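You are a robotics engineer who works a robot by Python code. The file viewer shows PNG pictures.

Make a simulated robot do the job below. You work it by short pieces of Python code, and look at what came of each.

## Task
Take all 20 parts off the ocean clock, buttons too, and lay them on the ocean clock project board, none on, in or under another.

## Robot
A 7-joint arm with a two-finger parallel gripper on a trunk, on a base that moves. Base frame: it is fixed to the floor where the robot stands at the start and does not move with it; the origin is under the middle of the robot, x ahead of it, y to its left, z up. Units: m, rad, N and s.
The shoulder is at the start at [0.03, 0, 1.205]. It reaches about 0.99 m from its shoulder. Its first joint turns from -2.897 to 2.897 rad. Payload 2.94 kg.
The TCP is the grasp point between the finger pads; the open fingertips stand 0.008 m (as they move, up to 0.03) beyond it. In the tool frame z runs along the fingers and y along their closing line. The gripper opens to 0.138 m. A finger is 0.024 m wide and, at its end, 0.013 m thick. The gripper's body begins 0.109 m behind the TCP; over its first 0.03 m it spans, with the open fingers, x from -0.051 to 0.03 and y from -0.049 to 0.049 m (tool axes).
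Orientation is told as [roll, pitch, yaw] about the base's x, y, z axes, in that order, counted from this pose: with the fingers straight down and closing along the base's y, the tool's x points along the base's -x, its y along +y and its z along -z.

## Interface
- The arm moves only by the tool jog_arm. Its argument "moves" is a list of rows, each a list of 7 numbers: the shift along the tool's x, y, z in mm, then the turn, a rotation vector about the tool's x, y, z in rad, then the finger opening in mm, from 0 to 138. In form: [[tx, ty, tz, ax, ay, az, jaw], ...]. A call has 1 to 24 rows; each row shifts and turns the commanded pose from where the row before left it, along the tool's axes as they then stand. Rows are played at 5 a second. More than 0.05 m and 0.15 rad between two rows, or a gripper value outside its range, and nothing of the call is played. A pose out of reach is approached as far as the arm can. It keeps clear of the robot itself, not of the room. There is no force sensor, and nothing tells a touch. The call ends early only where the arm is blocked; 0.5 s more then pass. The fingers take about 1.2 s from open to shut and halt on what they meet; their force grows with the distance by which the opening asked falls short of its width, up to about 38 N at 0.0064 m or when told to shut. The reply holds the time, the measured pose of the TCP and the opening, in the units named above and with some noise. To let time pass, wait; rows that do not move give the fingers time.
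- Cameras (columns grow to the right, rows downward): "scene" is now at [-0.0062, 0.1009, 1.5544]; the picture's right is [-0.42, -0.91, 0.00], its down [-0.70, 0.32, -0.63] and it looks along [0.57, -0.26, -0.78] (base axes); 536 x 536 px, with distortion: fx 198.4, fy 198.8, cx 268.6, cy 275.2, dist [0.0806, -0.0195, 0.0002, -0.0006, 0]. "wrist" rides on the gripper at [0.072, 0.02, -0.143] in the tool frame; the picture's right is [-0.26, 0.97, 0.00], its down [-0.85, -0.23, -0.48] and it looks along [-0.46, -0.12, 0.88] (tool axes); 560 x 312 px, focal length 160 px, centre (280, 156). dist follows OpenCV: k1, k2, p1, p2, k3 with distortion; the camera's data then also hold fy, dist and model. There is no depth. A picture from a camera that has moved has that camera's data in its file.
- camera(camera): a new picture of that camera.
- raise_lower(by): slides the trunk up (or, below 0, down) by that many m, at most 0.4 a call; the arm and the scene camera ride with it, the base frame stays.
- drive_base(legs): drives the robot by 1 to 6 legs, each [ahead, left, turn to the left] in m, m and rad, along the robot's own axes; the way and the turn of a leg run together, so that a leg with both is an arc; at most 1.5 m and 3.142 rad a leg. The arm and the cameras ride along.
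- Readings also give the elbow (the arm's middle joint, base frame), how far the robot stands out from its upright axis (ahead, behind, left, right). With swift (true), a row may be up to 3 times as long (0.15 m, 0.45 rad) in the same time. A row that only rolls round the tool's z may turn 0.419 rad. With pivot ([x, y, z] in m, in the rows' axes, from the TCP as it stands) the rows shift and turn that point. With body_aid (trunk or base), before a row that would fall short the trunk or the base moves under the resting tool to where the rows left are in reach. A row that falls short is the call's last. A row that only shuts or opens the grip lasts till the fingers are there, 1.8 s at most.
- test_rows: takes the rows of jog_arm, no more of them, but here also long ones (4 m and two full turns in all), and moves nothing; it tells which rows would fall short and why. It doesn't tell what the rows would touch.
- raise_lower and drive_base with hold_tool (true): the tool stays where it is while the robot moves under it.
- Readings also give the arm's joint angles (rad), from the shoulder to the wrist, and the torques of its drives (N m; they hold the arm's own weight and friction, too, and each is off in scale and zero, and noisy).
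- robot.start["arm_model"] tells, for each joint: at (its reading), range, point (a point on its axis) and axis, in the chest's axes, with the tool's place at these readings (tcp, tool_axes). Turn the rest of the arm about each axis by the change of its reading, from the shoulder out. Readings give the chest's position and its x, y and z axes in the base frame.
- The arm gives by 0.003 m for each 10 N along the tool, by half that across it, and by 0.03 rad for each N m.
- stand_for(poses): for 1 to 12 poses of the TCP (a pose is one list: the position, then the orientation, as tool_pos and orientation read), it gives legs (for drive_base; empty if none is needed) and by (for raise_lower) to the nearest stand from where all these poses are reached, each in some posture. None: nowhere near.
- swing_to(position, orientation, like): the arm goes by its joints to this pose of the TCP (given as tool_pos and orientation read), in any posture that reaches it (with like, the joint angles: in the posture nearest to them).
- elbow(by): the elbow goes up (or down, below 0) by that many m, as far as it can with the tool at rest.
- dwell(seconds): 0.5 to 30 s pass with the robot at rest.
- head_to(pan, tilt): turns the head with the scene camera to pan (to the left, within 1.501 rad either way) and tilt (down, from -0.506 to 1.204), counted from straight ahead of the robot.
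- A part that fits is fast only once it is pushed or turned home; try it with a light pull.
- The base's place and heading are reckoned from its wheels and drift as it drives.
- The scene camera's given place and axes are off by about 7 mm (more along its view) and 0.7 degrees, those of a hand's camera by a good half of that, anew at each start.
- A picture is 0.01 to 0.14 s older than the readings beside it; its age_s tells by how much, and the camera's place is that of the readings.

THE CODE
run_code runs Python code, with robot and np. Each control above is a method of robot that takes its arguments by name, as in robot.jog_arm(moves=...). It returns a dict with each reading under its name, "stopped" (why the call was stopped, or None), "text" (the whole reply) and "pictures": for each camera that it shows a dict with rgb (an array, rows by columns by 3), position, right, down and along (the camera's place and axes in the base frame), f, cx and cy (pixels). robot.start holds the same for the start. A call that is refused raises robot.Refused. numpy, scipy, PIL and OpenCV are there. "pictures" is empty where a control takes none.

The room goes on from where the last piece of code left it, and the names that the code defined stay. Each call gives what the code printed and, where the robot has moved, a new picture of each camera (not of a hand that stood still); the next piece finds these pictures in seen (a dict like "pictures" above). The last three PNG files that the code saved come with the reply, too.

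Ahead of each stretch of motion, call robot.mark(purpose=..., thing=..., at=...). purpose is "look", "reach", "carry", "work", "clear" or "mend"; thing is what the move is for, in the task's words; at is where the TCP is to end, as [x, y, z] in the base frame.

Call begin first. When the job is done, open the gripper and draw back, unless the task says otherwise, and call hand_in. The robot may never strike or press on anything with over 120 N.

Request:
begin()

```text
The code runs in /workdir/runs/start0.
clock: 0.0
tool_pos: [0.3795, 0.2063, 1.1934]
orientation: [0.001, 0.0, 0.0]
opening: 0.1378
joint angles: [-0.546, 0.093, -0.014, 1.845, 0.002, 1.204, 0.531]
joint torques: [-0.26, -10.57, -0.64, -9.21, -0.18, 0.2, -0.08]
elbow: [0.086, 0.0356, 1.5617]
trunk travel left (down, up): [-0.425, 0.029]
robot x, y, heading: [0.0, 0.0019, 0.004]
stands out: [0.431, 0.283, 0.299, 0.283]
chest position: [0.0012, -0.0006, 1.2039]
chest axes: [[1.0, 0.0, 0.0], [0.0, 1.0, 0.0], [0.0, 0.0, 1.0]]
head pan, tilt: [-0.431, 0.888]
at 0 s; pictures: scene, wrist
```

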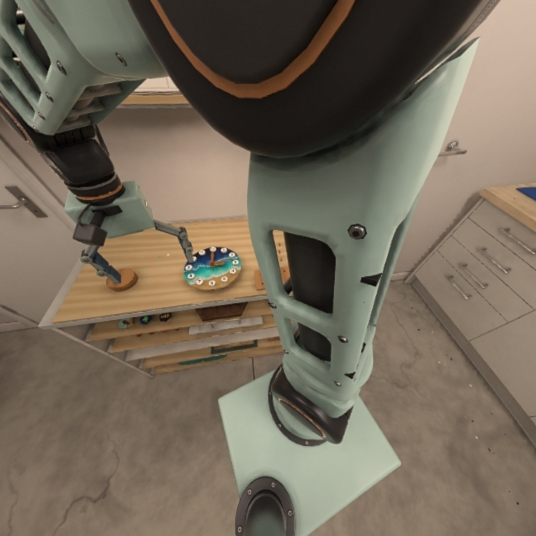

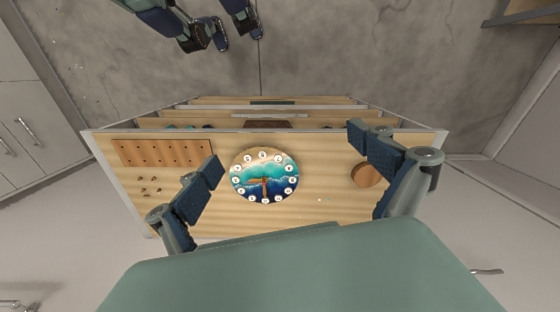

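```python
import cv2, json
from PIL import Image
print(robot.start.keys())
for k,v in robot.start.items():
    if k!='pictures': print(k, v)
for k,p in robot.start['pictures'].items():
    print(k, {a:b for a,b in p.items() if a!='rgb'}, p['rgb'].shape)
def save(name, rgb, box=None, s=3):
    im=Image.fromarray(np.asarray(rgb).astype(np.uint8))
    if box: im=im.crop(box)
    im=im.resize((int(im.width*s),int(im.height*s)),Image.LANCZOS)
    im.save(name)
P=robot.start['pictures']
save('a.png',P['wrist']['rgb'],(70,100,450,260),4)
save('b.png',P['scene']['rgb'],(30,190,330,390),4)
```

```text
dict_keys(['stopped', 'text', 'clock', 'tool_pos', 'orientation', 'opening', 'joint angles', 'joint torques', 'elbow', 'trunk travel left (down, up)', 'robot x, y, heading', 'stands out', 'chest position', 'chest axes', 'head pan, tilt', 'pictures', 'arm_model'])
stopped None
text clock: 0.0
tool_pos: [0.3795, 0.2063, 1.1934]
orientation: [0.001, 0.0, 0.0]
opening: 0.1378
joint angles: [-0.546, 0.093, -0.014, 1.845, 0.002, 1.204, 0.531]
joint torques: [-0.26, -10.57, -0.64, -9.21, -0.18, 0.2, -0.08]
elbow: [0.086, 0.0356, 1.5617]
trunk travel left (down, up): [-0.425, 0.029]
robot x, y, heading: [0.0, 0.0019, 0.004]
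stands out: [0.431, 0.283, 0.299, 0.283]
chest position: [0.0012, -0.0006, 1.2039]
chest axes: [[1.0, 0.0, 0.0], [0.0, 1.0, 0.0], [0.0, 0.0, 1.0]]
head pan, tilt: [-0.431, 0.888]
clock 0.0
tool_pos [0.3795, 0.2063, 1.1934]
orientation [0.001, 0.0, 0.0]
opening 0.1378
joint angles [-0.546, 0.093, -0.014, 1.845, 0.002, 1.204, 0.531]
joint torques [-0.26, -10.57, -0.64, -9.21, -0.18, 0.2, -0.08]
elbow [0.086, 0.0356, 1.5617]
trunk travel left (down, up) [-0.425, 0.029]
robot x, y, heading [0.0, 0.0019, 0.004]
stands out [0.431, 0.283, 0.299, 0.283]
chest position [0.0012, -0.0006, 1.2039]
chest axes [[1.0, 0.0, 0.0], [0.0, 1.0, 0.0], [0.0, 0.0, 1.0]]
head pan, tilt [-0.431, 0.888]
arm_model {'at': [-0.54559, 0.09268, -0.01396, 1.84516, 0.0014, 1.20393, 0.5311], 'range': [[-2.86234, 2.86234], [-1.46608, 2.05949], [-2.56563, 2.56563], [0.03491, 2.56563], [-2.86234, 2.86234], [-2.00713, 2.00713], [-3.00197, 3.00197]], 'point': [[0.03, 0.0, -0.14], [0.03, 0.0, 0.0], [0.0386, 0.0052, 0.1075], [0.0878, 0.0345, 0.3553], [0.1885, 0.0938, 0.347], [0.3801, 0.2063, 0.2616], [0.3801, 0.2063, 0.1916]], 'axis': [[0.0, 0.0, -1.0], [-0.5189, 0.8548, 0.0], [0.0791, 0.048, 0.9957], [-0.507, 0.862, -0.0013], [0.8048, 0.4728, -0.3588], [-0.5065, 0.8622, 0.0], [-0.0001, -0.0001, -1.0]], 'slides': [False, False, False, False, False, False, False], 'tcp': [0.38, 0.2063, -0.0104], 'tool_axes': [[-1.0, -0.0001, 0.0001], [-0.0001, 1.0, -0.0001], [-0.0001, -0.0001, -1.0]]}
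scene {'position': array([-0.0062,  0.1009,  1.5544]), 'right': array([-0.4185, -0.9082,  0.    ]), 'down': array([-0.7048,  0.3248, -0.6307]), 'along': array([ 0.5728, -0.264 , -0.776 ]), 'f': 198.4, 'cx': 268.6, 'cy': 275.2, 'fy': 198.8, 'dist': array([ 0.0806, -0.0195,  0.0002, -0.0006,  0.    ]), 'model': 'radial', 'age_s': 0.03} (536, 536, 3)
wrist {'position': array([0.307 , 0.2263, 1.3382]), 'right': array([2.613e-01, 9.653e-01, 1.000e-04]), 'down': array([ 0.8491, -0.23  ,  0.4753]), 'along': array([ 0.4589, -0.1241, -0.8797]), 'f': 159.8, 'cx': 280.0, 'cy': 156.0, 'age_s': 0.043} (312, 560, 3)
at 0 s; pictures: a.png, b.png
```

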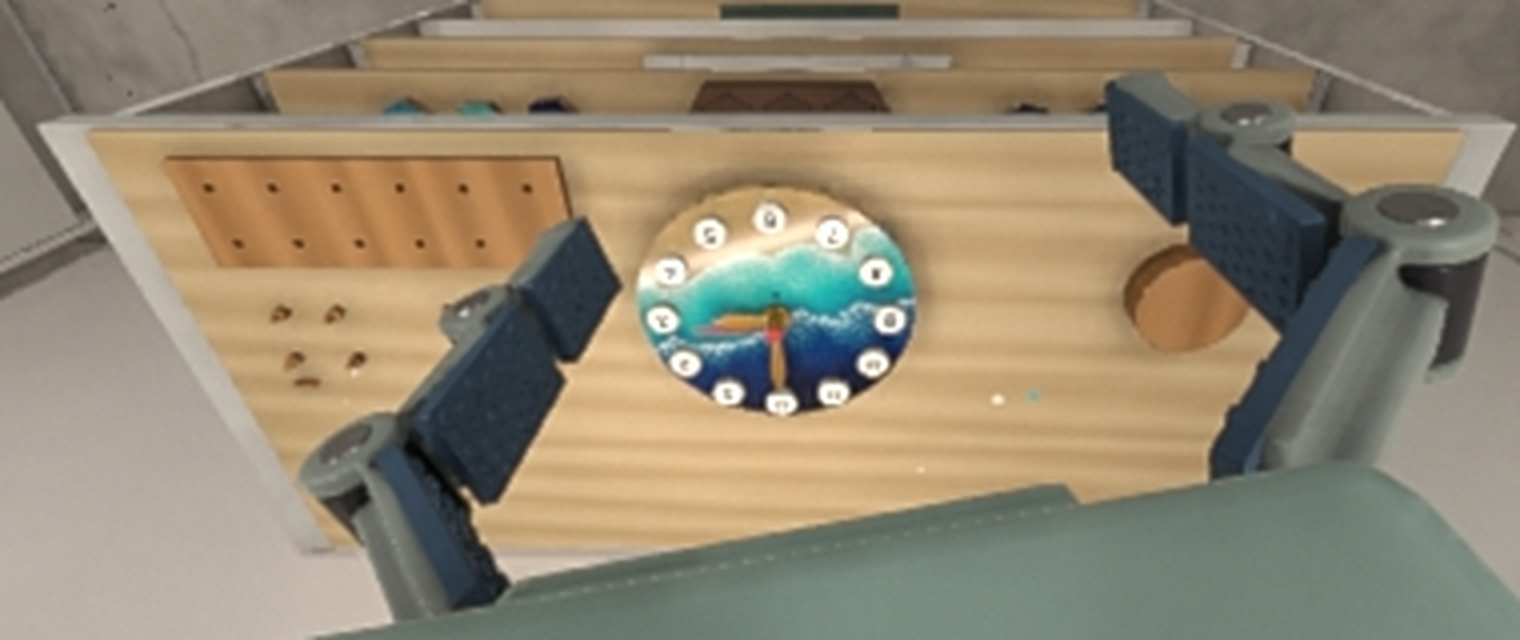

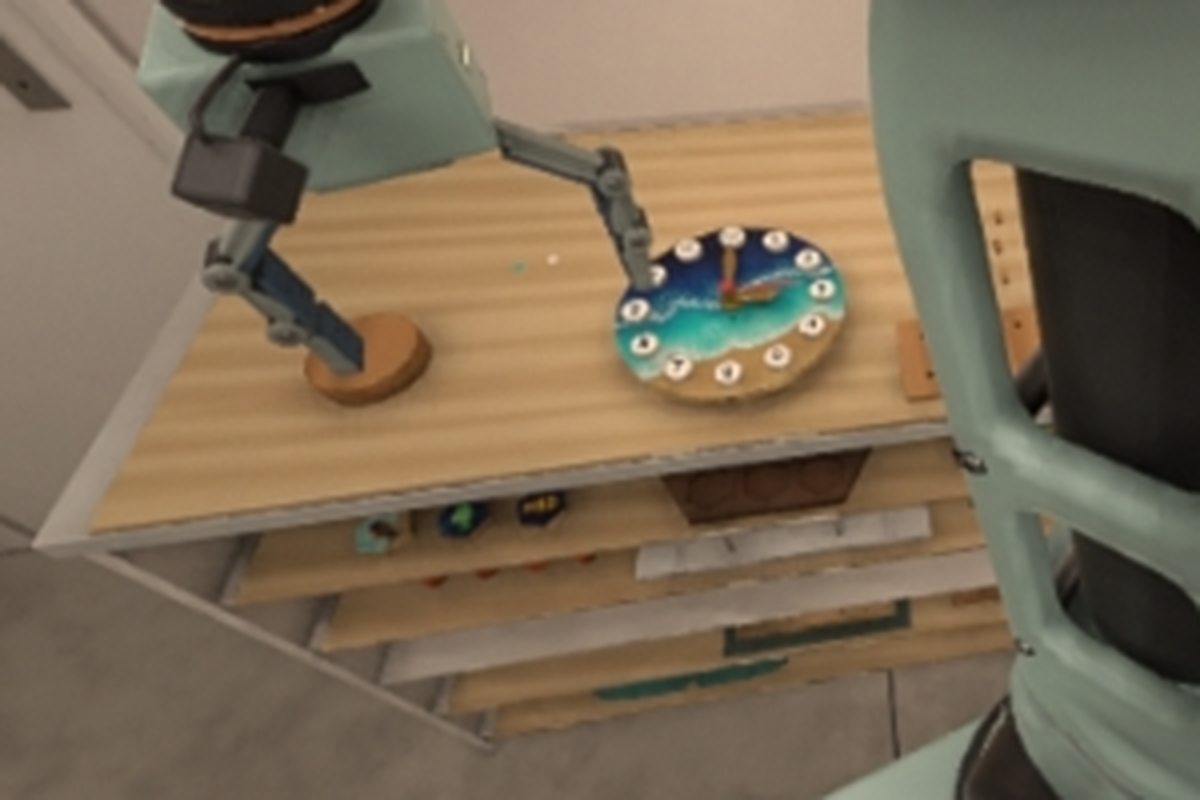

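```python
from scipy.spatial.transform import Rotation as Rot
def ray(p,u,v):
    f=p['f']; fy=p.get('fy',f)
    if 'dist' in p and p['dist'] is not None:
        K=np.array([[f,0,p['cx']],[0,fy,p['cy']],[0,0,1.]])
        x,y=cv2.undistortPoints(np.array([[[u,v]]],float),K,np.array(p['dist'],float))[0,0]
    else:
        x=(u-p['cx'])/f; y=(v-p['cy'])/fy
    d=x*np.array(p['right'])+y*np.array(p['down'])+np.array(p['along'])
    return np.array(p['position'],float), d/np.linalg.norm(d)
def proj(p,X):
    X=np.atleast_2d(np.array(X,float))-np.array(p['position'])
    c=np.stack([X@np.array(p['right']),X@np.array(p['down']),X@np.array(p['along'])],1)
    x=c[:,0]/c[:,2]; y=c[:,1]/c[:,2]
    f=p['f']; fy=p.get('fy',f)
    if 'dist' in p and p['dist'] is not None:
        k1,k2,p1,p2,k3=p['dist']; r2=x*x+y*y; s=1+k1*r2+k2*r2*r2+k3*r2**3
        x,y=x*s+2*p1*x*y+p2*(r2+2*x*x), y*s+p1*(r2+2*y*y)+2*p2*x*y
    return np.stack([p['cx']+f*x,p['cy']+fy*y],1)
def onz(p,u,v,z):
    o,d=ray(p,u,v); return o+d*(z-o[2])/d[2]
def tri(obs):
    A=np.zeros((3,3)); b=np.zeros(3); rs=[ray(*o) for o in obs]
    for o,d in rs:
        M=np.eye(3)-np.outer(d,d); A+=M; b+=M@o
    X=np.linalg.solve(A,b)
    return X,[float(np.linalg.norm(np.cross(X-o,d))) for o,d in rs]
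np.set_printoptions(precision=4,suppress=True,linewidth=160)
W=P['wrist'];S=P['scene']
w=lambda x,y:(W,70+x/4-.5,100+y/4-.5)
s=lambda x,y:(S,30+x/4-.5,190+y/4-.5)
for n,a,b in [('6',w(769,218),s(728,372)),('12',w(781,403),s(732,237)),('3',w(662,319),s(822,289)),('9',w(889,319),s(636,310)),('white',w(997,399),s(552,260)),('teal',w(1034,396),s(518,267)),('corner',w(1513,122),s(35,545)),('woodcorner',w(1466,130),s(90,530)),('brdcorner',w(558,158),s(905,398))]:
    print(n,tri([a,b]))
```

```text
6 (array([0.5055, 0.1129, 0.9318]), [0.008673042356613833, 0.008673042356613833])
12 (array([0.7006, 0.059 , 0.9146]), [0.012396659016468147, 0.012396659016468041])
3 (array([ 0.584 , -0.0078,  0.9142]), [0.011098479220407744, 0.01109847922040781])
9 (array([0.6097, 0.1765, 0.9427]), [0.010196506119144128, 0.010196506119144251])
white (array([0.7237, 0.244 , 0.9346]), [0.012135885896106065, 0.012135885896106022])
teal (array([0.7094, 0.2726, 0.9513]), [0.010969783792678319, 0.010969783792678399])
corner (array([0.5618, 0.625 , 0.9358]), [0.006693611909045299, 0.00669361190904531])
woodcorner (array([0.5529, 0.5857, 0.9447]), [0.004994316885293622, 0.004994316885293604])
brdcorner (array([ 0.4374, -0.0419,  0.8817]), [0.009379855113587387, 0.009379855113587368])
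at 0 s; pictures: none, as the robot has not moved
```

```python
R0=np.diag([-1.,1,-1])
def Rof(rpy): return Rot.from_euler('xyz',rpy).as_matrix()@R0
def rpyof(R): return Rot.from_matrix(R@R0.T).as_euler('xyz')
class St: pass
st=St(); st.p=np.array([0.38,0.2063,1.1935]); st.R=Rof([0,0,0]); st.jaw=138.; st.last=robot.start
LOG=[]
def mkrows(wps,p=None,R=None,jaw=None):
    """wps: list of (pos,R or None,jaw or None,step[m]) -> rows, end state"""
    p=st.p.copy() if p is None else p; R=st.R.copy() if R is None else R; jaw=st.jaw if jaw is None else jaw
    rows=[]
    for wp in wps:
        q,Q,j,step=wp
        q=p.copy() if q is None else np.array(q,float); Q=R if Q is None else Q; j=jaw if j is None else j
        rv=Rot.from_matrix(R.T@Q).as_rotvec()
        n=max(1,int(np.ceil(np.linalg.norm(q-p)/step-1e-6)),int(np.ceil(np.linalg.norm(rv)/0.145)))
        p0,Ra,j0=p.copy(),R.copy(),jaw
        for i in range(1,n+1):
            pn=p0+(q-p0)*i/n; Rn=Ra@Rot.from_rotvec(rv*i/n).as_matrix()
            rows.append([*(R.T@(pn-p)*1000),*Rot.from_matrix(R.T@Rn).as_rotvec(),float(j)])
            p,R=pn,Rn
        jaw=j
    return [[float(x) for x in r] for r in rows],p,R,jaw
def show(r):
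    print('t',r['clock'],'pos',r['tool_pos'],'rpy',r['orientation'],'open',r['opening'],'stopped',r['stopped'],'| err mm',np.round((np.array(r['tool_pos'])-st.p)*1000,1))
def play(rows,p,R,jaw,**kw):
    for i in range(0,len(rows),24):
        r=robot.jog_arm(moves=rows[i:i+24],**kw); st.last=r; LOG.append(r)
        if r['stopped']:
            print('STOPPED',r['text']); st.p=np.array(r['tool_pos']); st.R=Rof(r['orientation']); st.jaw=rows[i:i+24][-1][6]; return r
    st.p,st.R,st.jaw=p,R,jaw
    show(r); return r
def go(wps,**kw): return play(*mkrows(wps),**kw)
def snap(cam='wrist',n=4):
    ps=[robot.camera(camera=cam)['pictures'][cam] for _ in range(n)]
    p=dict(ps[-1]); p['rgb']=np.mean([np.asarray(q['rgb'],float) for q in ps],0)
    for k in ('position','right','down','along'): p[k]=np.mean([q[k] for q in ps],0)
    return p
PIC={'w0':W,'s0':S}
rows,*_=mkrows([([0.56,0.10,1.04],None,None,0.04)])
print(robot.test_rows(moves=rows)['text'])
robot.mark(purpose='look',thing='ocean clock',at=[0.56,0.10,1.04])
r=go([([0.56,0.10,1.04],None,None,0.04)])
print(r['text']); print(r['pictures'].keys())
PIC['w1']=snap(); PIC['s1']=snap('scene')
save('a.png',PIC['w1']['rgb'],None,3)
save('b.png',PIC['w1']['rgb'],(190,70,370,250),6)
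```

```text
every row is in reach
t 1.9 pos [0.5594, 0.0996, 1.0412] rpy [0.003, 0.004, 0.0] open 0.1378 stopped None | err mm [-0.6 -0.4  1.2]
clock: 1.9
tool_pos: [0.5594, 0.0996, 1.0412]
orientation: [0.003, 0.004, 0.0]
opening: 0.1378
joint angles: [-0.251, 0.604, -0.094, 1.566, 0.066, 0.979, 0.136]
joint torques: [-0.66, -17.93, -1.45, -8.54, -0.28, 0.13, -0.05]
elbow: [0.2559, 0.0568, 1.4812]
joints allow a turn about the tool's z of: [3.491, -3.84]
trunk travel left (down, up): [-0.425, 0.029]
robot x, y, heading: [0.0, 0.0019, 0.004]
stands out: [0.612, 0.283, 0.283, 0.283]
chest position: [0.0008, -0.0006, 1.2039]
chest axes: [[1.0, 0.0, 0.0004], [0.0, 1.0, 0.0], [-0.0004, 0.0, 1.0]]
head pan, tilt: [-0.431, 0.888]
dict_keys([])
at 2 s; pictures: scene, wrist, a.png, b.png
```

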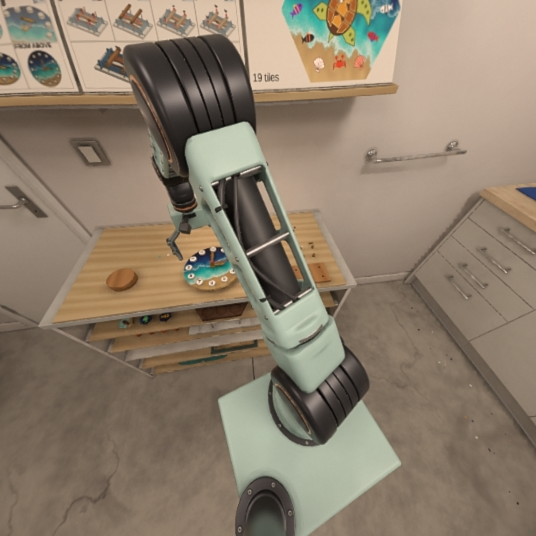

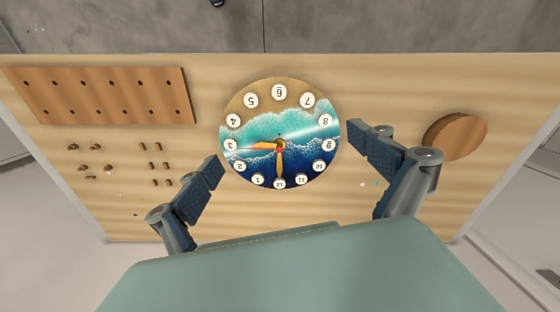

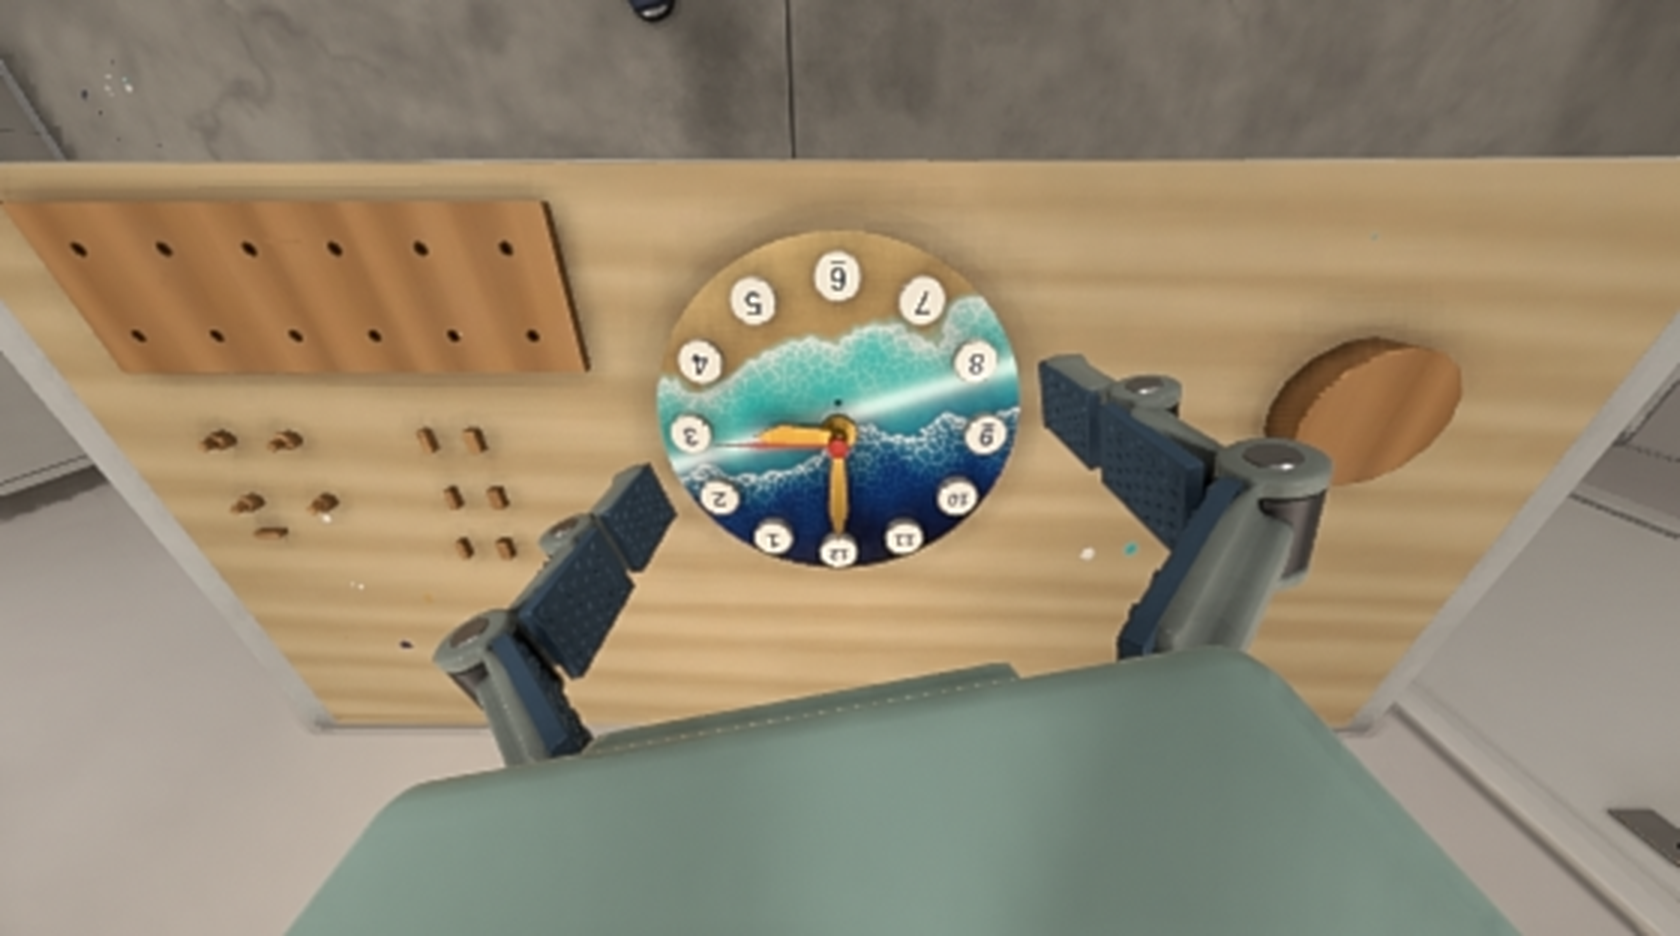

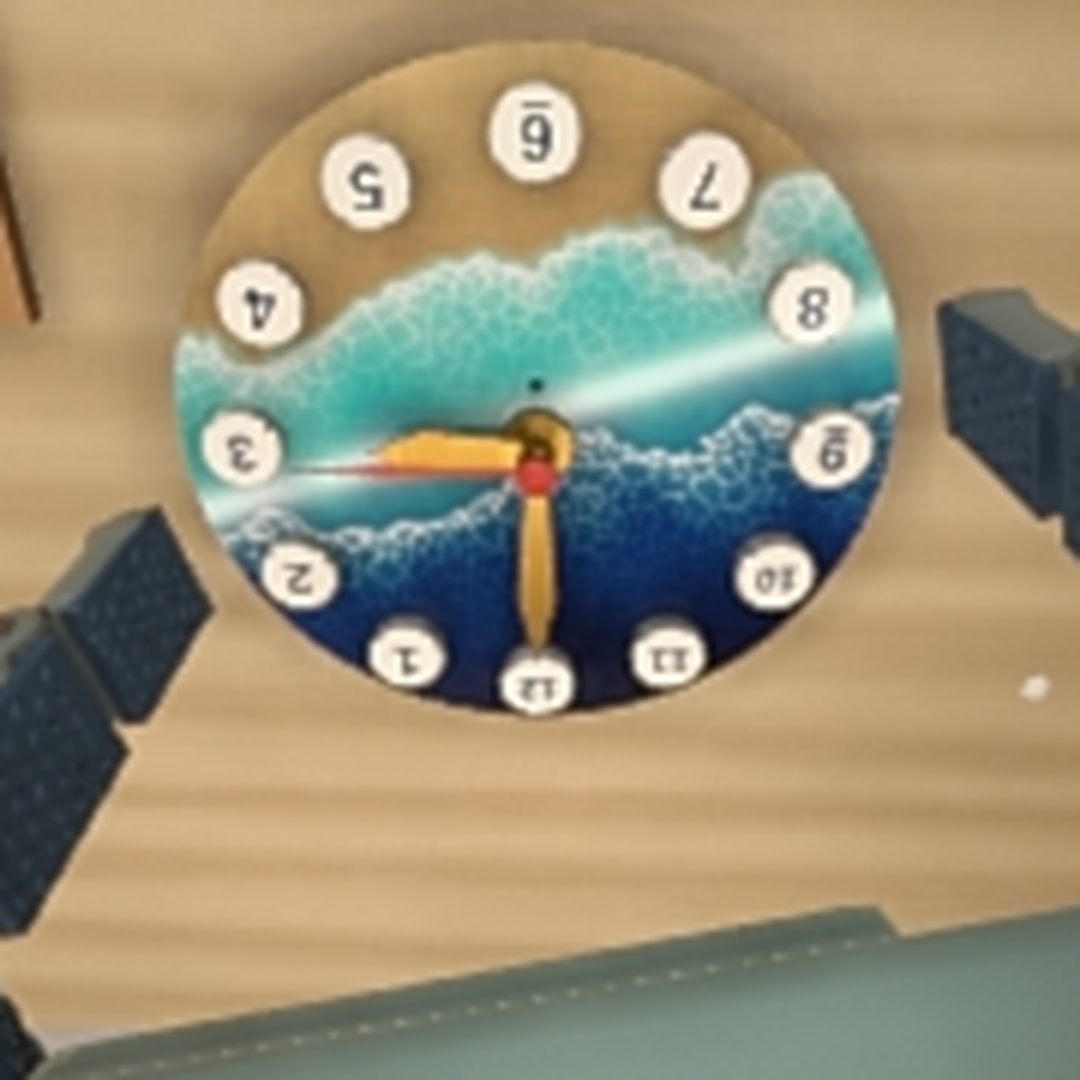

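```python
robot.mark(purpose='look',thing='ocean clock picture card',at=list(st.p))
r=robot.head_to(pan=0.25,tilt=0.15)
print(r['text'])
PIC['s2']=snap('scene',8)
save('a.png',PIC['s2']['rgb'],None,2)
```

```text
clock: 3.4
tool_pos: [0.5593, 0.1, 1.0414]
orientation: [0.0, 0.001, 0.0]
opening: 0.1378
joint angles: [-0.255, 0.6, -0.096, 1.571, 0.065, 0.972, 0.14]
joint torques: [-0.1, -17.75, -0.97, -8.68, -0.2, 0.2, -0.07]
elbow: [0.2555, 0.0547, 1.4831]
trunk travel left (down, up): [-0.425, 0.029]
robot x, y, heading: [0.0, 0.0019, 0.004]
stands out: [0.611, 0.283, 0.283, 0.283]
chest position: [0.0012, -0.0006, 1.2039]
chest axes: [[1.0, 0.0, 0.0], [0.0, 1.0, 0.0], [0.0, 0.0, 1.0]]
head pan, tilt: [0.25, 0.15]
at 3 s; pictures: scene, wrist, a.png
```

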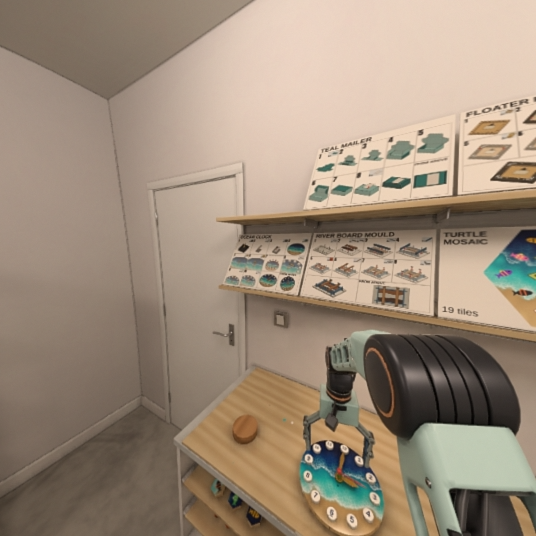

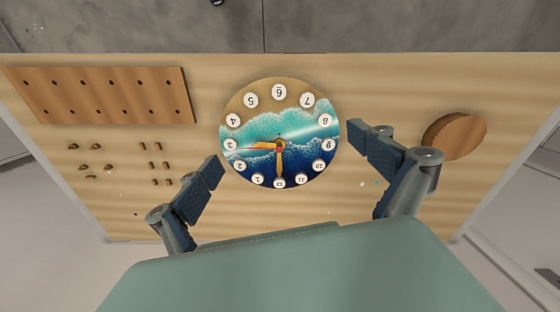

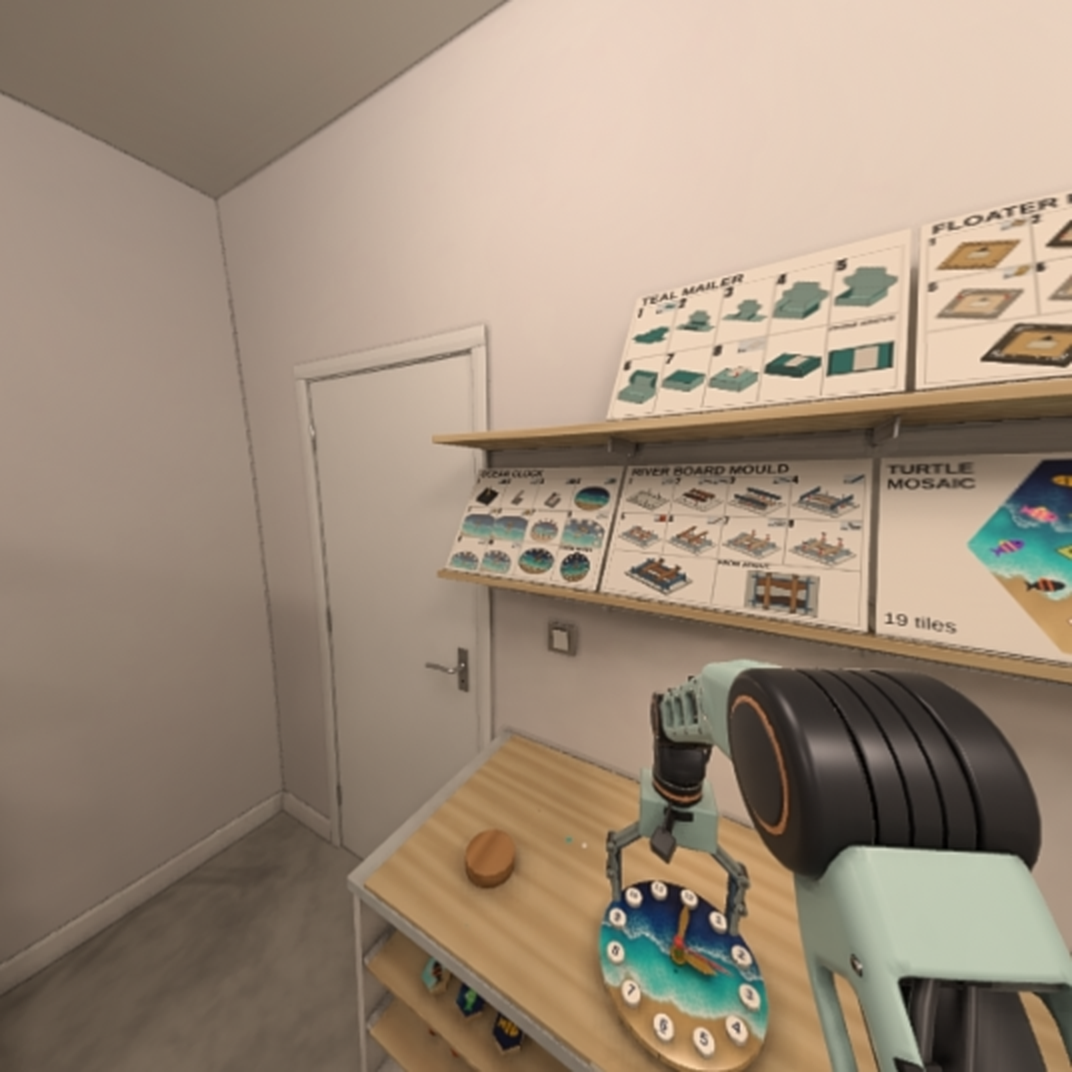

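```python
PIC['s2']=snap('scene',24)
im=PIC['s2']['rgb']
def save(name, rgb, box=None, s=3, sharp=0):
    a=np.asarray(rgb,np.float32)
    if box: a=a[box[1]:box[3],box[0]:box[2]]
    if sharp: a=a+sharp*(a-cv2.GaussianBlur(a,(0,0),0.9))
    a=cv2.resize(a,None,fx=s,fy=s,interpolation=cv2.INTER_CUBIC)
    Image.fromarray(np.clip(a,0,255).astype(np.uint8)).save(name)
save('a.png',im,(215,225,320,305),12,1.2)
save('b.png',im,(285,420,400,536),9,0.8)
save('c.png',PIC['s1']['rgb'],(0,0,110,100),10,1)
```

```text
at 3 s; pictures: a.png, b.png, c.png
```

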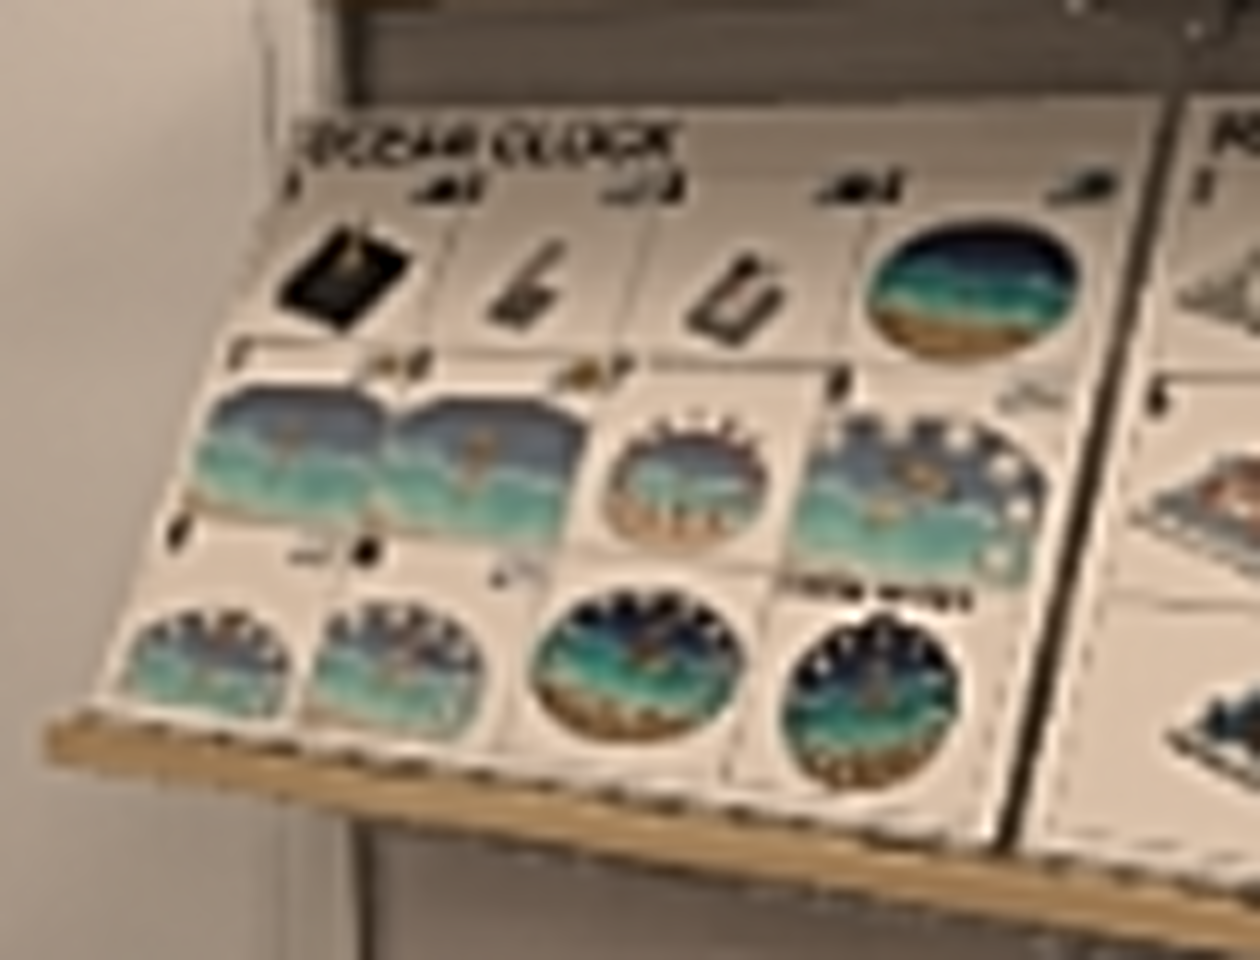

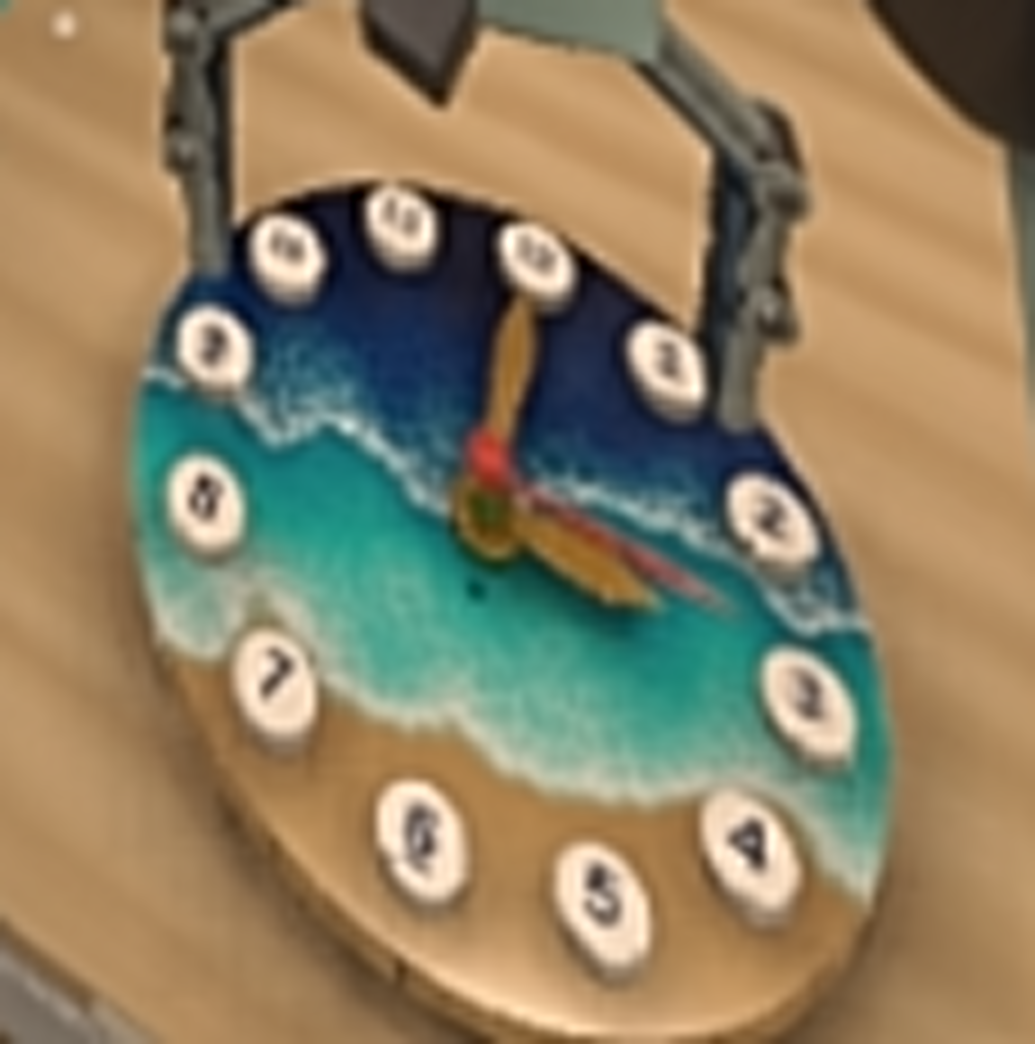

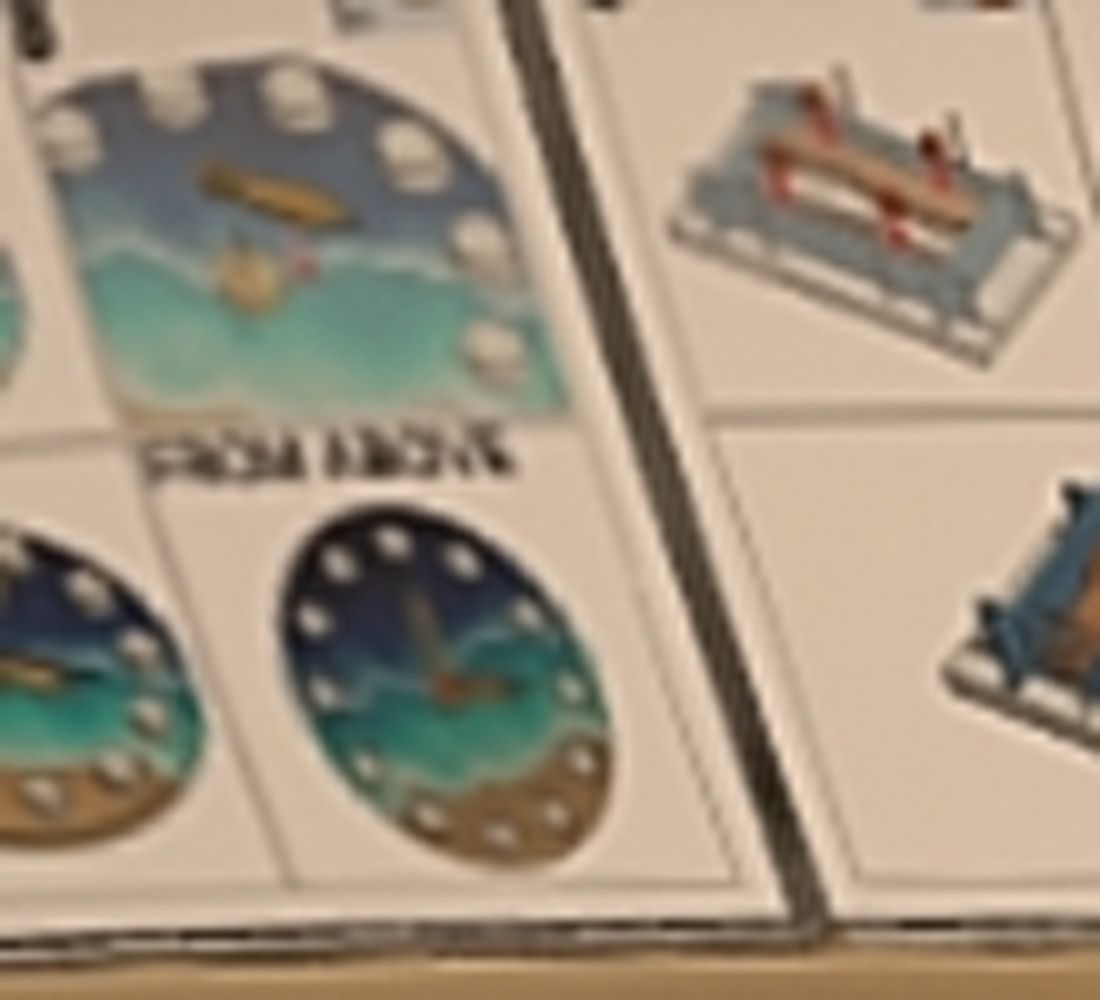

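```python
PIC['w1']=snap('wrist',12)
W1=PIC['w1']
def blobs(p,thr=185,amin=15,amax=3000):
    a=np.asarray(p['rgb'],np.float32)
    m=(a.min(2)>thr).astype(np.uint8)
    cs,_=cv2.findContours(m,cv2.RETR_EXTERNAL,cv2.CHAIN_APPROX_NONE)
    out=[]
    for c in cs:
        h=cv2.convexHull(c); A=cv2.contourArea(h)
        if amin<A<amax:
            M=cv2.moments(h); out.append((M['m10']/M['m00'],M['m01']/M['m00'],A))
    return np.array(out)
print(blobs(W,175)); print(blobs(W1,175))
w1=lambda x,y:(W1,190+x/6-.5,70+y/6-.5)
w13=lambda x,y:(W1,x/3-.5,y/3-.5)
for n,a,b in [('6',w(769,218),w1(535,132)),('12',w(781,403),w1(537,686)),('3',w(662,319),w1(243,449)),('9',w(889,319),w1(831,450)),('white',w(997,399),w1(1035,687)),('teal',w(1034,396),w13(1131,549)),('red',w(774,336),w1(536,478)),('dot',w(775,295),w1(536,385)),('h1',w(527,189),w13(506,248)),('h6',w(209,188),w13(78,248)),('h12',w(238,243),w13(138,336))]:
    print(n,tri([a,b]))
save('a.png',W1['rgb'],(40,120,200,220),9,0.8)
save('b.png',W1['rgb'],(225,115,315,195),14,0.8)
```

```text
[[207.9302 241.2636  21.5   ]
 [155.5374 251.6354 245.    ]
 [264.8205 200.735   19.5   ]
 [277.9407 197.963   22.5   ]
 [251.5646 197.9796  24.5   ]
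 [287.8693 190.3987  25.5   ]
 [240.9103 190.5577  26.    ]
 [291.9532 179.462   28.5   ]
 [235.2976 179.4167  28.    ]
 [288.4392 167.5344  31.5   ]
 [259.3124 161.522  821.5   ]
 [ 91.9875 147.4272 106.5   ]]
[[278.9312 183.4603  63.    ]
 [300.8485 178.6084  71.5   ]
 [256.9749 178.605   73.    ]
 [318.495  165.4012  83.5   ]
 [239.2215 165.3049  82.    ]
 [247.8602 145.7634  15.5   ]
 [328.0472 144.3852 106.    ]
 [232.8549 148.4363 301.    ]
 [223.693  128.386   19.    ]
 [232.5503 120.017  127.5   ]
 [313.2621 125.0922 493.5   ]
 [280.0967 116.4234 679.    ]
 [322.4022 101.7101  46.    ]
 [250.4058  99.7926 149.5   ]
 [306.7175  99.6407 154.    ]
 [278.5     91.5    161.    ]]
6 (array([0.5167, 0.1102, 0.8942]), [0.0001286428434350389, 0.0001286428434351233])
12 (array([0.7142, 0.0561, 0.8832]), [0.0001866224562677937, 0.00018662245626770139])
3 (array([ 0.5855, -0.0089,  0.8945]), [0.00016339531188268923, 0.00016339531188271035])
9 (array([0.6377, 0.1788, 0.8928]), [0.00010040854619968297, 0.00010040854619960692])
white (array([0.7918, 0.2571, 0.855 ]), [0.00067440306689169, 0.0006744030668913988])
teal (array([0.7974, 0.2936, 0.8547]), [0.00034596527861048055, 0.0003459652786102894])
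red (array([0.6114, 0.0851, 0.9167]), [0.0007368053254899875, 0.0007368053254898931])
dot (array([0.5927, 0.0895, 0.8857]), [0.00018844121210941116, 0.00018844121210927493])
h1 (array([ 0.4523, -0.0773,  0.8694]), [0.0004585200105860512, 0.0004585200105859295])
h6 (array([ 0.3846, -0.3267,  0.8675]), [0.00016162006354555338, 0.0001616200635455852])
h12 (array([ 0.4347, -0.3409,  0.867 ]), [0.0005091611082667543, 0.0005091611082668074])
at 3 s; pictures: a.png, b.png
```

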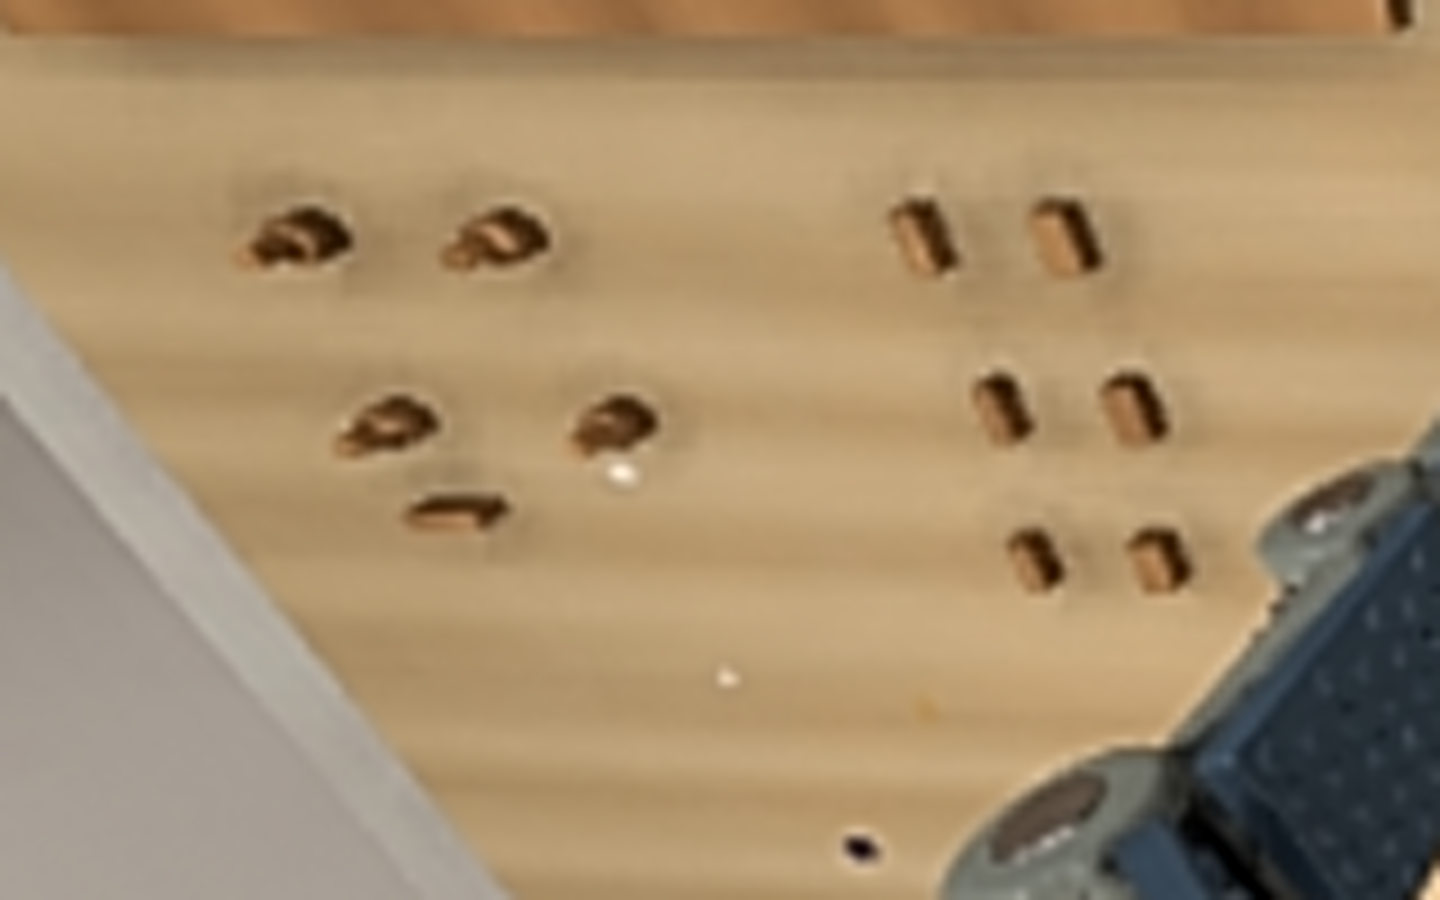

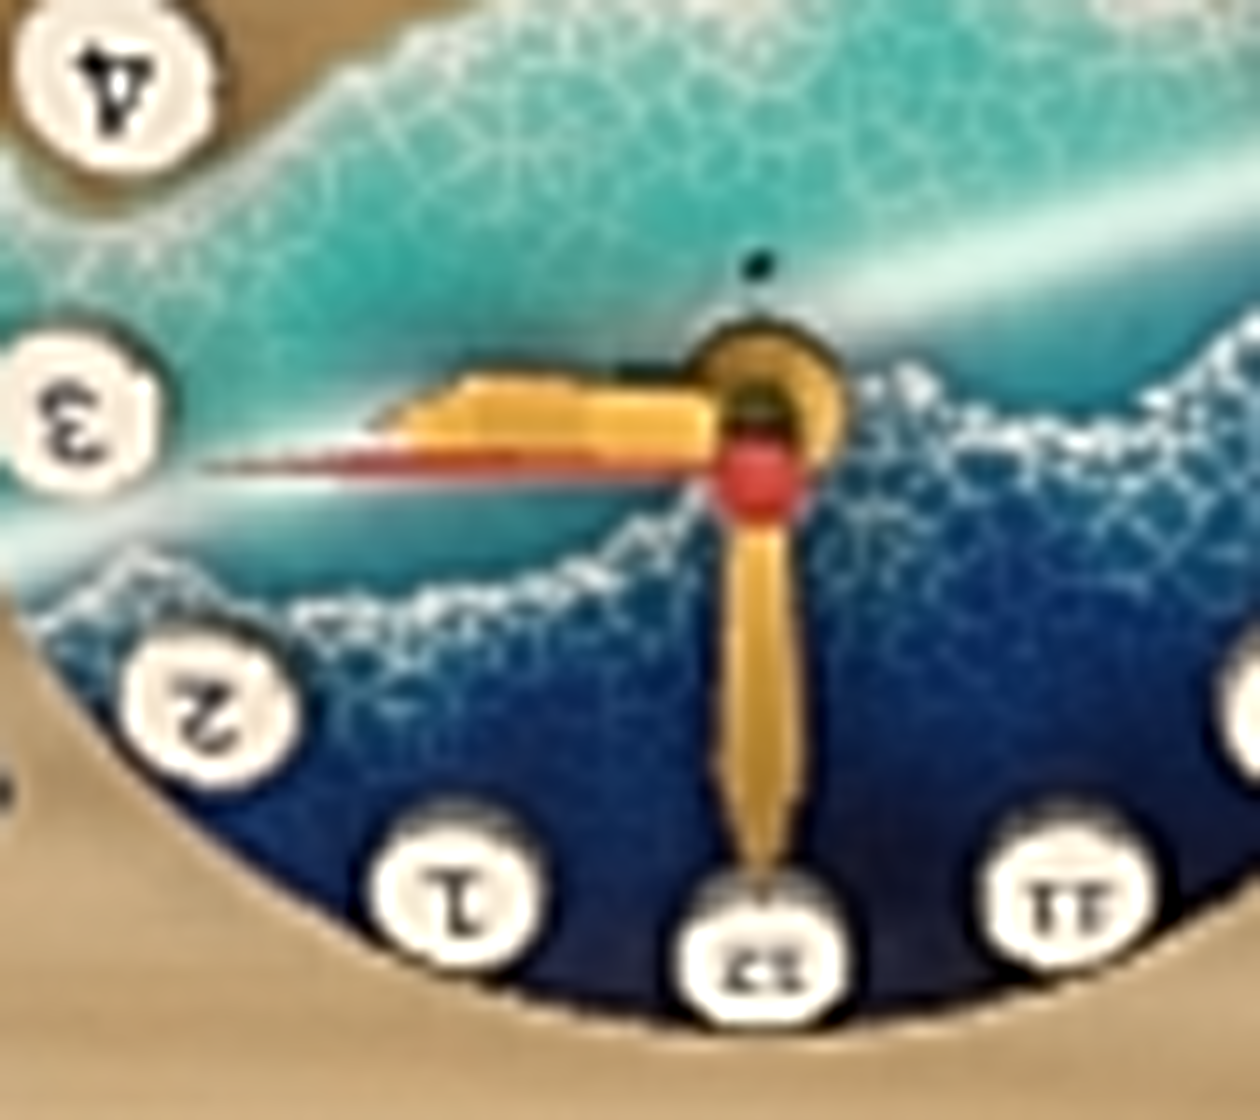

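```python
def toolcam():
    R=Rof(st.last['orientation']); p=np.array(st.last['tool_pos'])
    return R.T@(W1['position']-p), R.T@np.stack([W1['right'],W1['down'],W1['along']],1)
acc=[]
for i in range(20):
    r=robot.camera(camera='wrist'); q=r['pictures']['wrist']; R=Rof(r['orientation']); p=np.array(r['tool_pos'])
    acc.append(np.concatenate([p,r['orientation'],q['position'],R.T@(q['position']-p),(R.T@np.stack([q['right'],q['down'],q['along']],1)).T.ravel()]))
acc=np.array(acc); print(acc.mean(0)); print(acc.std(0)); print(r['text']); print(r.keys(), q['f'])
CT=acc.mean(0)[9:12]; U,_,Vt=np.linalg.svd(acc.mean(0)[12:].reshape(3,3).T); CR=U@Vt
TC={'position':CT,'right':CR[:,0],'down':CR[:,1],'along':CR[:,2],'f':q['f'],'cx':280.,'cy':156.}
def over(name,rgb,box,s,pts=(),lines=(),sharp=0.6,grid=0,gamma=1):
    a=np.asarray(rgb,np.float32)[box[1]:box[3],box[0]:box[2]]
    a=255*(np.clip(a,0,255)/255)**gamma
    if sharp: a=a+sharp*(a-cv2.GaussianBlur(a,(0,0),0.9))
    a=np.ascontiguousarray(np.clip(cv2.resize(a,None,fx=s,fy=s,interpolation=cv2.INTER_CUBIC),0,255).astype(np.uint8))
    T=lambda q:(int(round((q[0]-box[0]+.5)*s)),int(round((q[1]-box[1]+.5)*s)))
    for q in pts: cv2.circle(a,T(q),3,(255,0,255),-1)
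    for L in lines:
        for q0,q1 in zip(L[:-1],L[1:]): cv2.line(a,T(q0),T(q1),(255,0,255),1,cv2.LINE_AA)
    if name: Image.fromarray(a).save(name)
    return a
pts=proj(TC,[[x,y,0.008] for x in(-.012,.012) for y in(-.069,.069)]); print(pts)
over('a.png',W1['rgb'],(165,145,245,235),12,pts,gamma=0.6)
over('b.png',W1['rgb'],(335,105,425,195),12,pts,gamma=0.6)
```

```text
Traceback (most recent call last):
  File "code7", line 7, in <module>
    r=robot.camera(camera='wrist'); q=r['pictures']['wrist']; R=Rof(r['orientation']); p=np.array(r['tool_pos'])
                                                                    ~^^^^^^^^^^^^^^^
KeyError: 'orientation'
at 3 s; pictures: none, as the robot has not moved
```

```python
r=robot.camera(camera='wrist'); print(r.keys(), r['text'])
acc=[]
for i in range(8):
    q=robot.camera(camera='wrist')['pictures']['wrist']; acc.append(np.concatenate([q['position'],q['right'],q['down'],q['along']]))
print(np.array(acc))
R=Rof(robot.start['orientation']); p=np.array(robot.start['tool_pos'])
print(R.T@(W['position']-p), (R.T@np.stack([W['right'],W['down'],W['along']],1)).T)
R=Rof([0,0.001,0]); p=np.array([0.5593,0.1,1.0414])
print(R.T@(W1['position']-p), (R.T@np.stack([W1['right'],W1['down'],W1['along']],1)).T)
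CT=R.T@(W1['position']-p); U,_,Vt=np.linalg.svd(R.T@np.stack([W1['right'],W1['down'],W1['along']],1)); CR=U@Vt
TC={'position':CT,'right':CR[:,0],'down':CR[:,1],'along':CR[:,2],'f':q['f'],'cx':280.,'cy':156.}
def over(name,rgb,box,s,pts=(),lines=(),sharp=0.6,grid=0,gamma=1):
    a=np.asarray(rgb,np.float32)[box[1]:box[3],box[0]:box[2]]
    a=(255*(np.clip(a,0,255)/255)**gamma).astype(np.float32)
    if sharp: a=a+sharp*(a-cv2.GaussianBlur(a,(0,0),0.9))
    a=np.ascontiguousarray(np.clip(cv2.resize(a,None,fx=s,fy=s,interpolation=cv2.INTER_CUBIC),0,255).astype(np.uint8))
    T=lambda q:(int(round((q[0]-box[0]+.5)*s)),int(round((q[1]-box[1]+.5)*s)))
    for q in pts: cv2.circle(a,T(q),3,(255,0,255),-1)
    for L in lines:
        for q0,q1 in zip(L[:-1],L[1:]): cv2.line(a,T(q0),T(q1),(255,0,255),1,cv2.LINE_AA)
    if name: Image.fromarray(a).save(name)
    return a
pts=proj(TC,[[x,y,0.008] for x in(-.012,.012) for y in(-.069,.069)]); print(pts)
over('a.png',W1['rgb'],(165,145,245,235),12,pts,gamma=0.6);
over('b.png',W1['rgb'],(335,105,425,195),12,pts,gamma=0.6);
```

```text
dict_keys(['stopped', 'text', 'taken', 'pictures']) taken
[[ 0.486   0.1204  1.1846  0.2622  0.965   0.001   0.8493 -0.2313  0.4745  0.458  -0.1235 -0.8803]
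 [ 0.486   0.1204  1.1846  0.2622  0.965   0.001   0.8493 -0.2313  0.4745  0.458  -0.1235 -0.8803]
 [ 0.486   0.1204  1.1846  0.2622  0.965   0.001   0.8493 -0.2313  0.4745  0.458  -0.1235 -0.8803]
 [ 0.486   0.1204  1.1846  0.2622  0.965   0.001   0.8493 -0.2313  0.4745  0.458  -0.1235 -0.8803]
 [ 0.486   0.1204  1.1846  0.2622  0.965   0.001   0.8493 -0.2313  0.4745  0.458  -0.1235 -0.8803]
 [ 0.486   0.1204  1.1846  0.2622  0.965   0.001   0.8493 -0.2313  0.4745  0.458  -0.1235 -0.8803]
 [ 0.486   0.1204  1.1846  0.2622  0.965   0.001   0.8493 -0.2313  0.4745  0.458  -0.1235 -0.8803]
 [ 0.486   0.1204  1.1846  0.2622  0.965   0.001   0.8493 -0.2313  0.4745  0.458  -0.1235 -0.8803]]
[ 0.0725  0.0201 -0.1448] [[-0.2613  0.9653  0.0009]
 [-0.8491 -0.2295 -0.4755]
 [-0.4589 -0.125   0.8796]]
[ 0.0734  0.0204 -0.1431] [[-0.2622  0.965  -0.0013]
 [-0.8488 -0.2313 -0.4753]
 [-0.4589 -0.1235  0.8798]]
[[224.1282 174.6467]
 [346.4577 145.866 ]
 [214.7149 156.9343]
 [344.6943 124.1643]]
at 3 s; pictures: a.png, b.png
```

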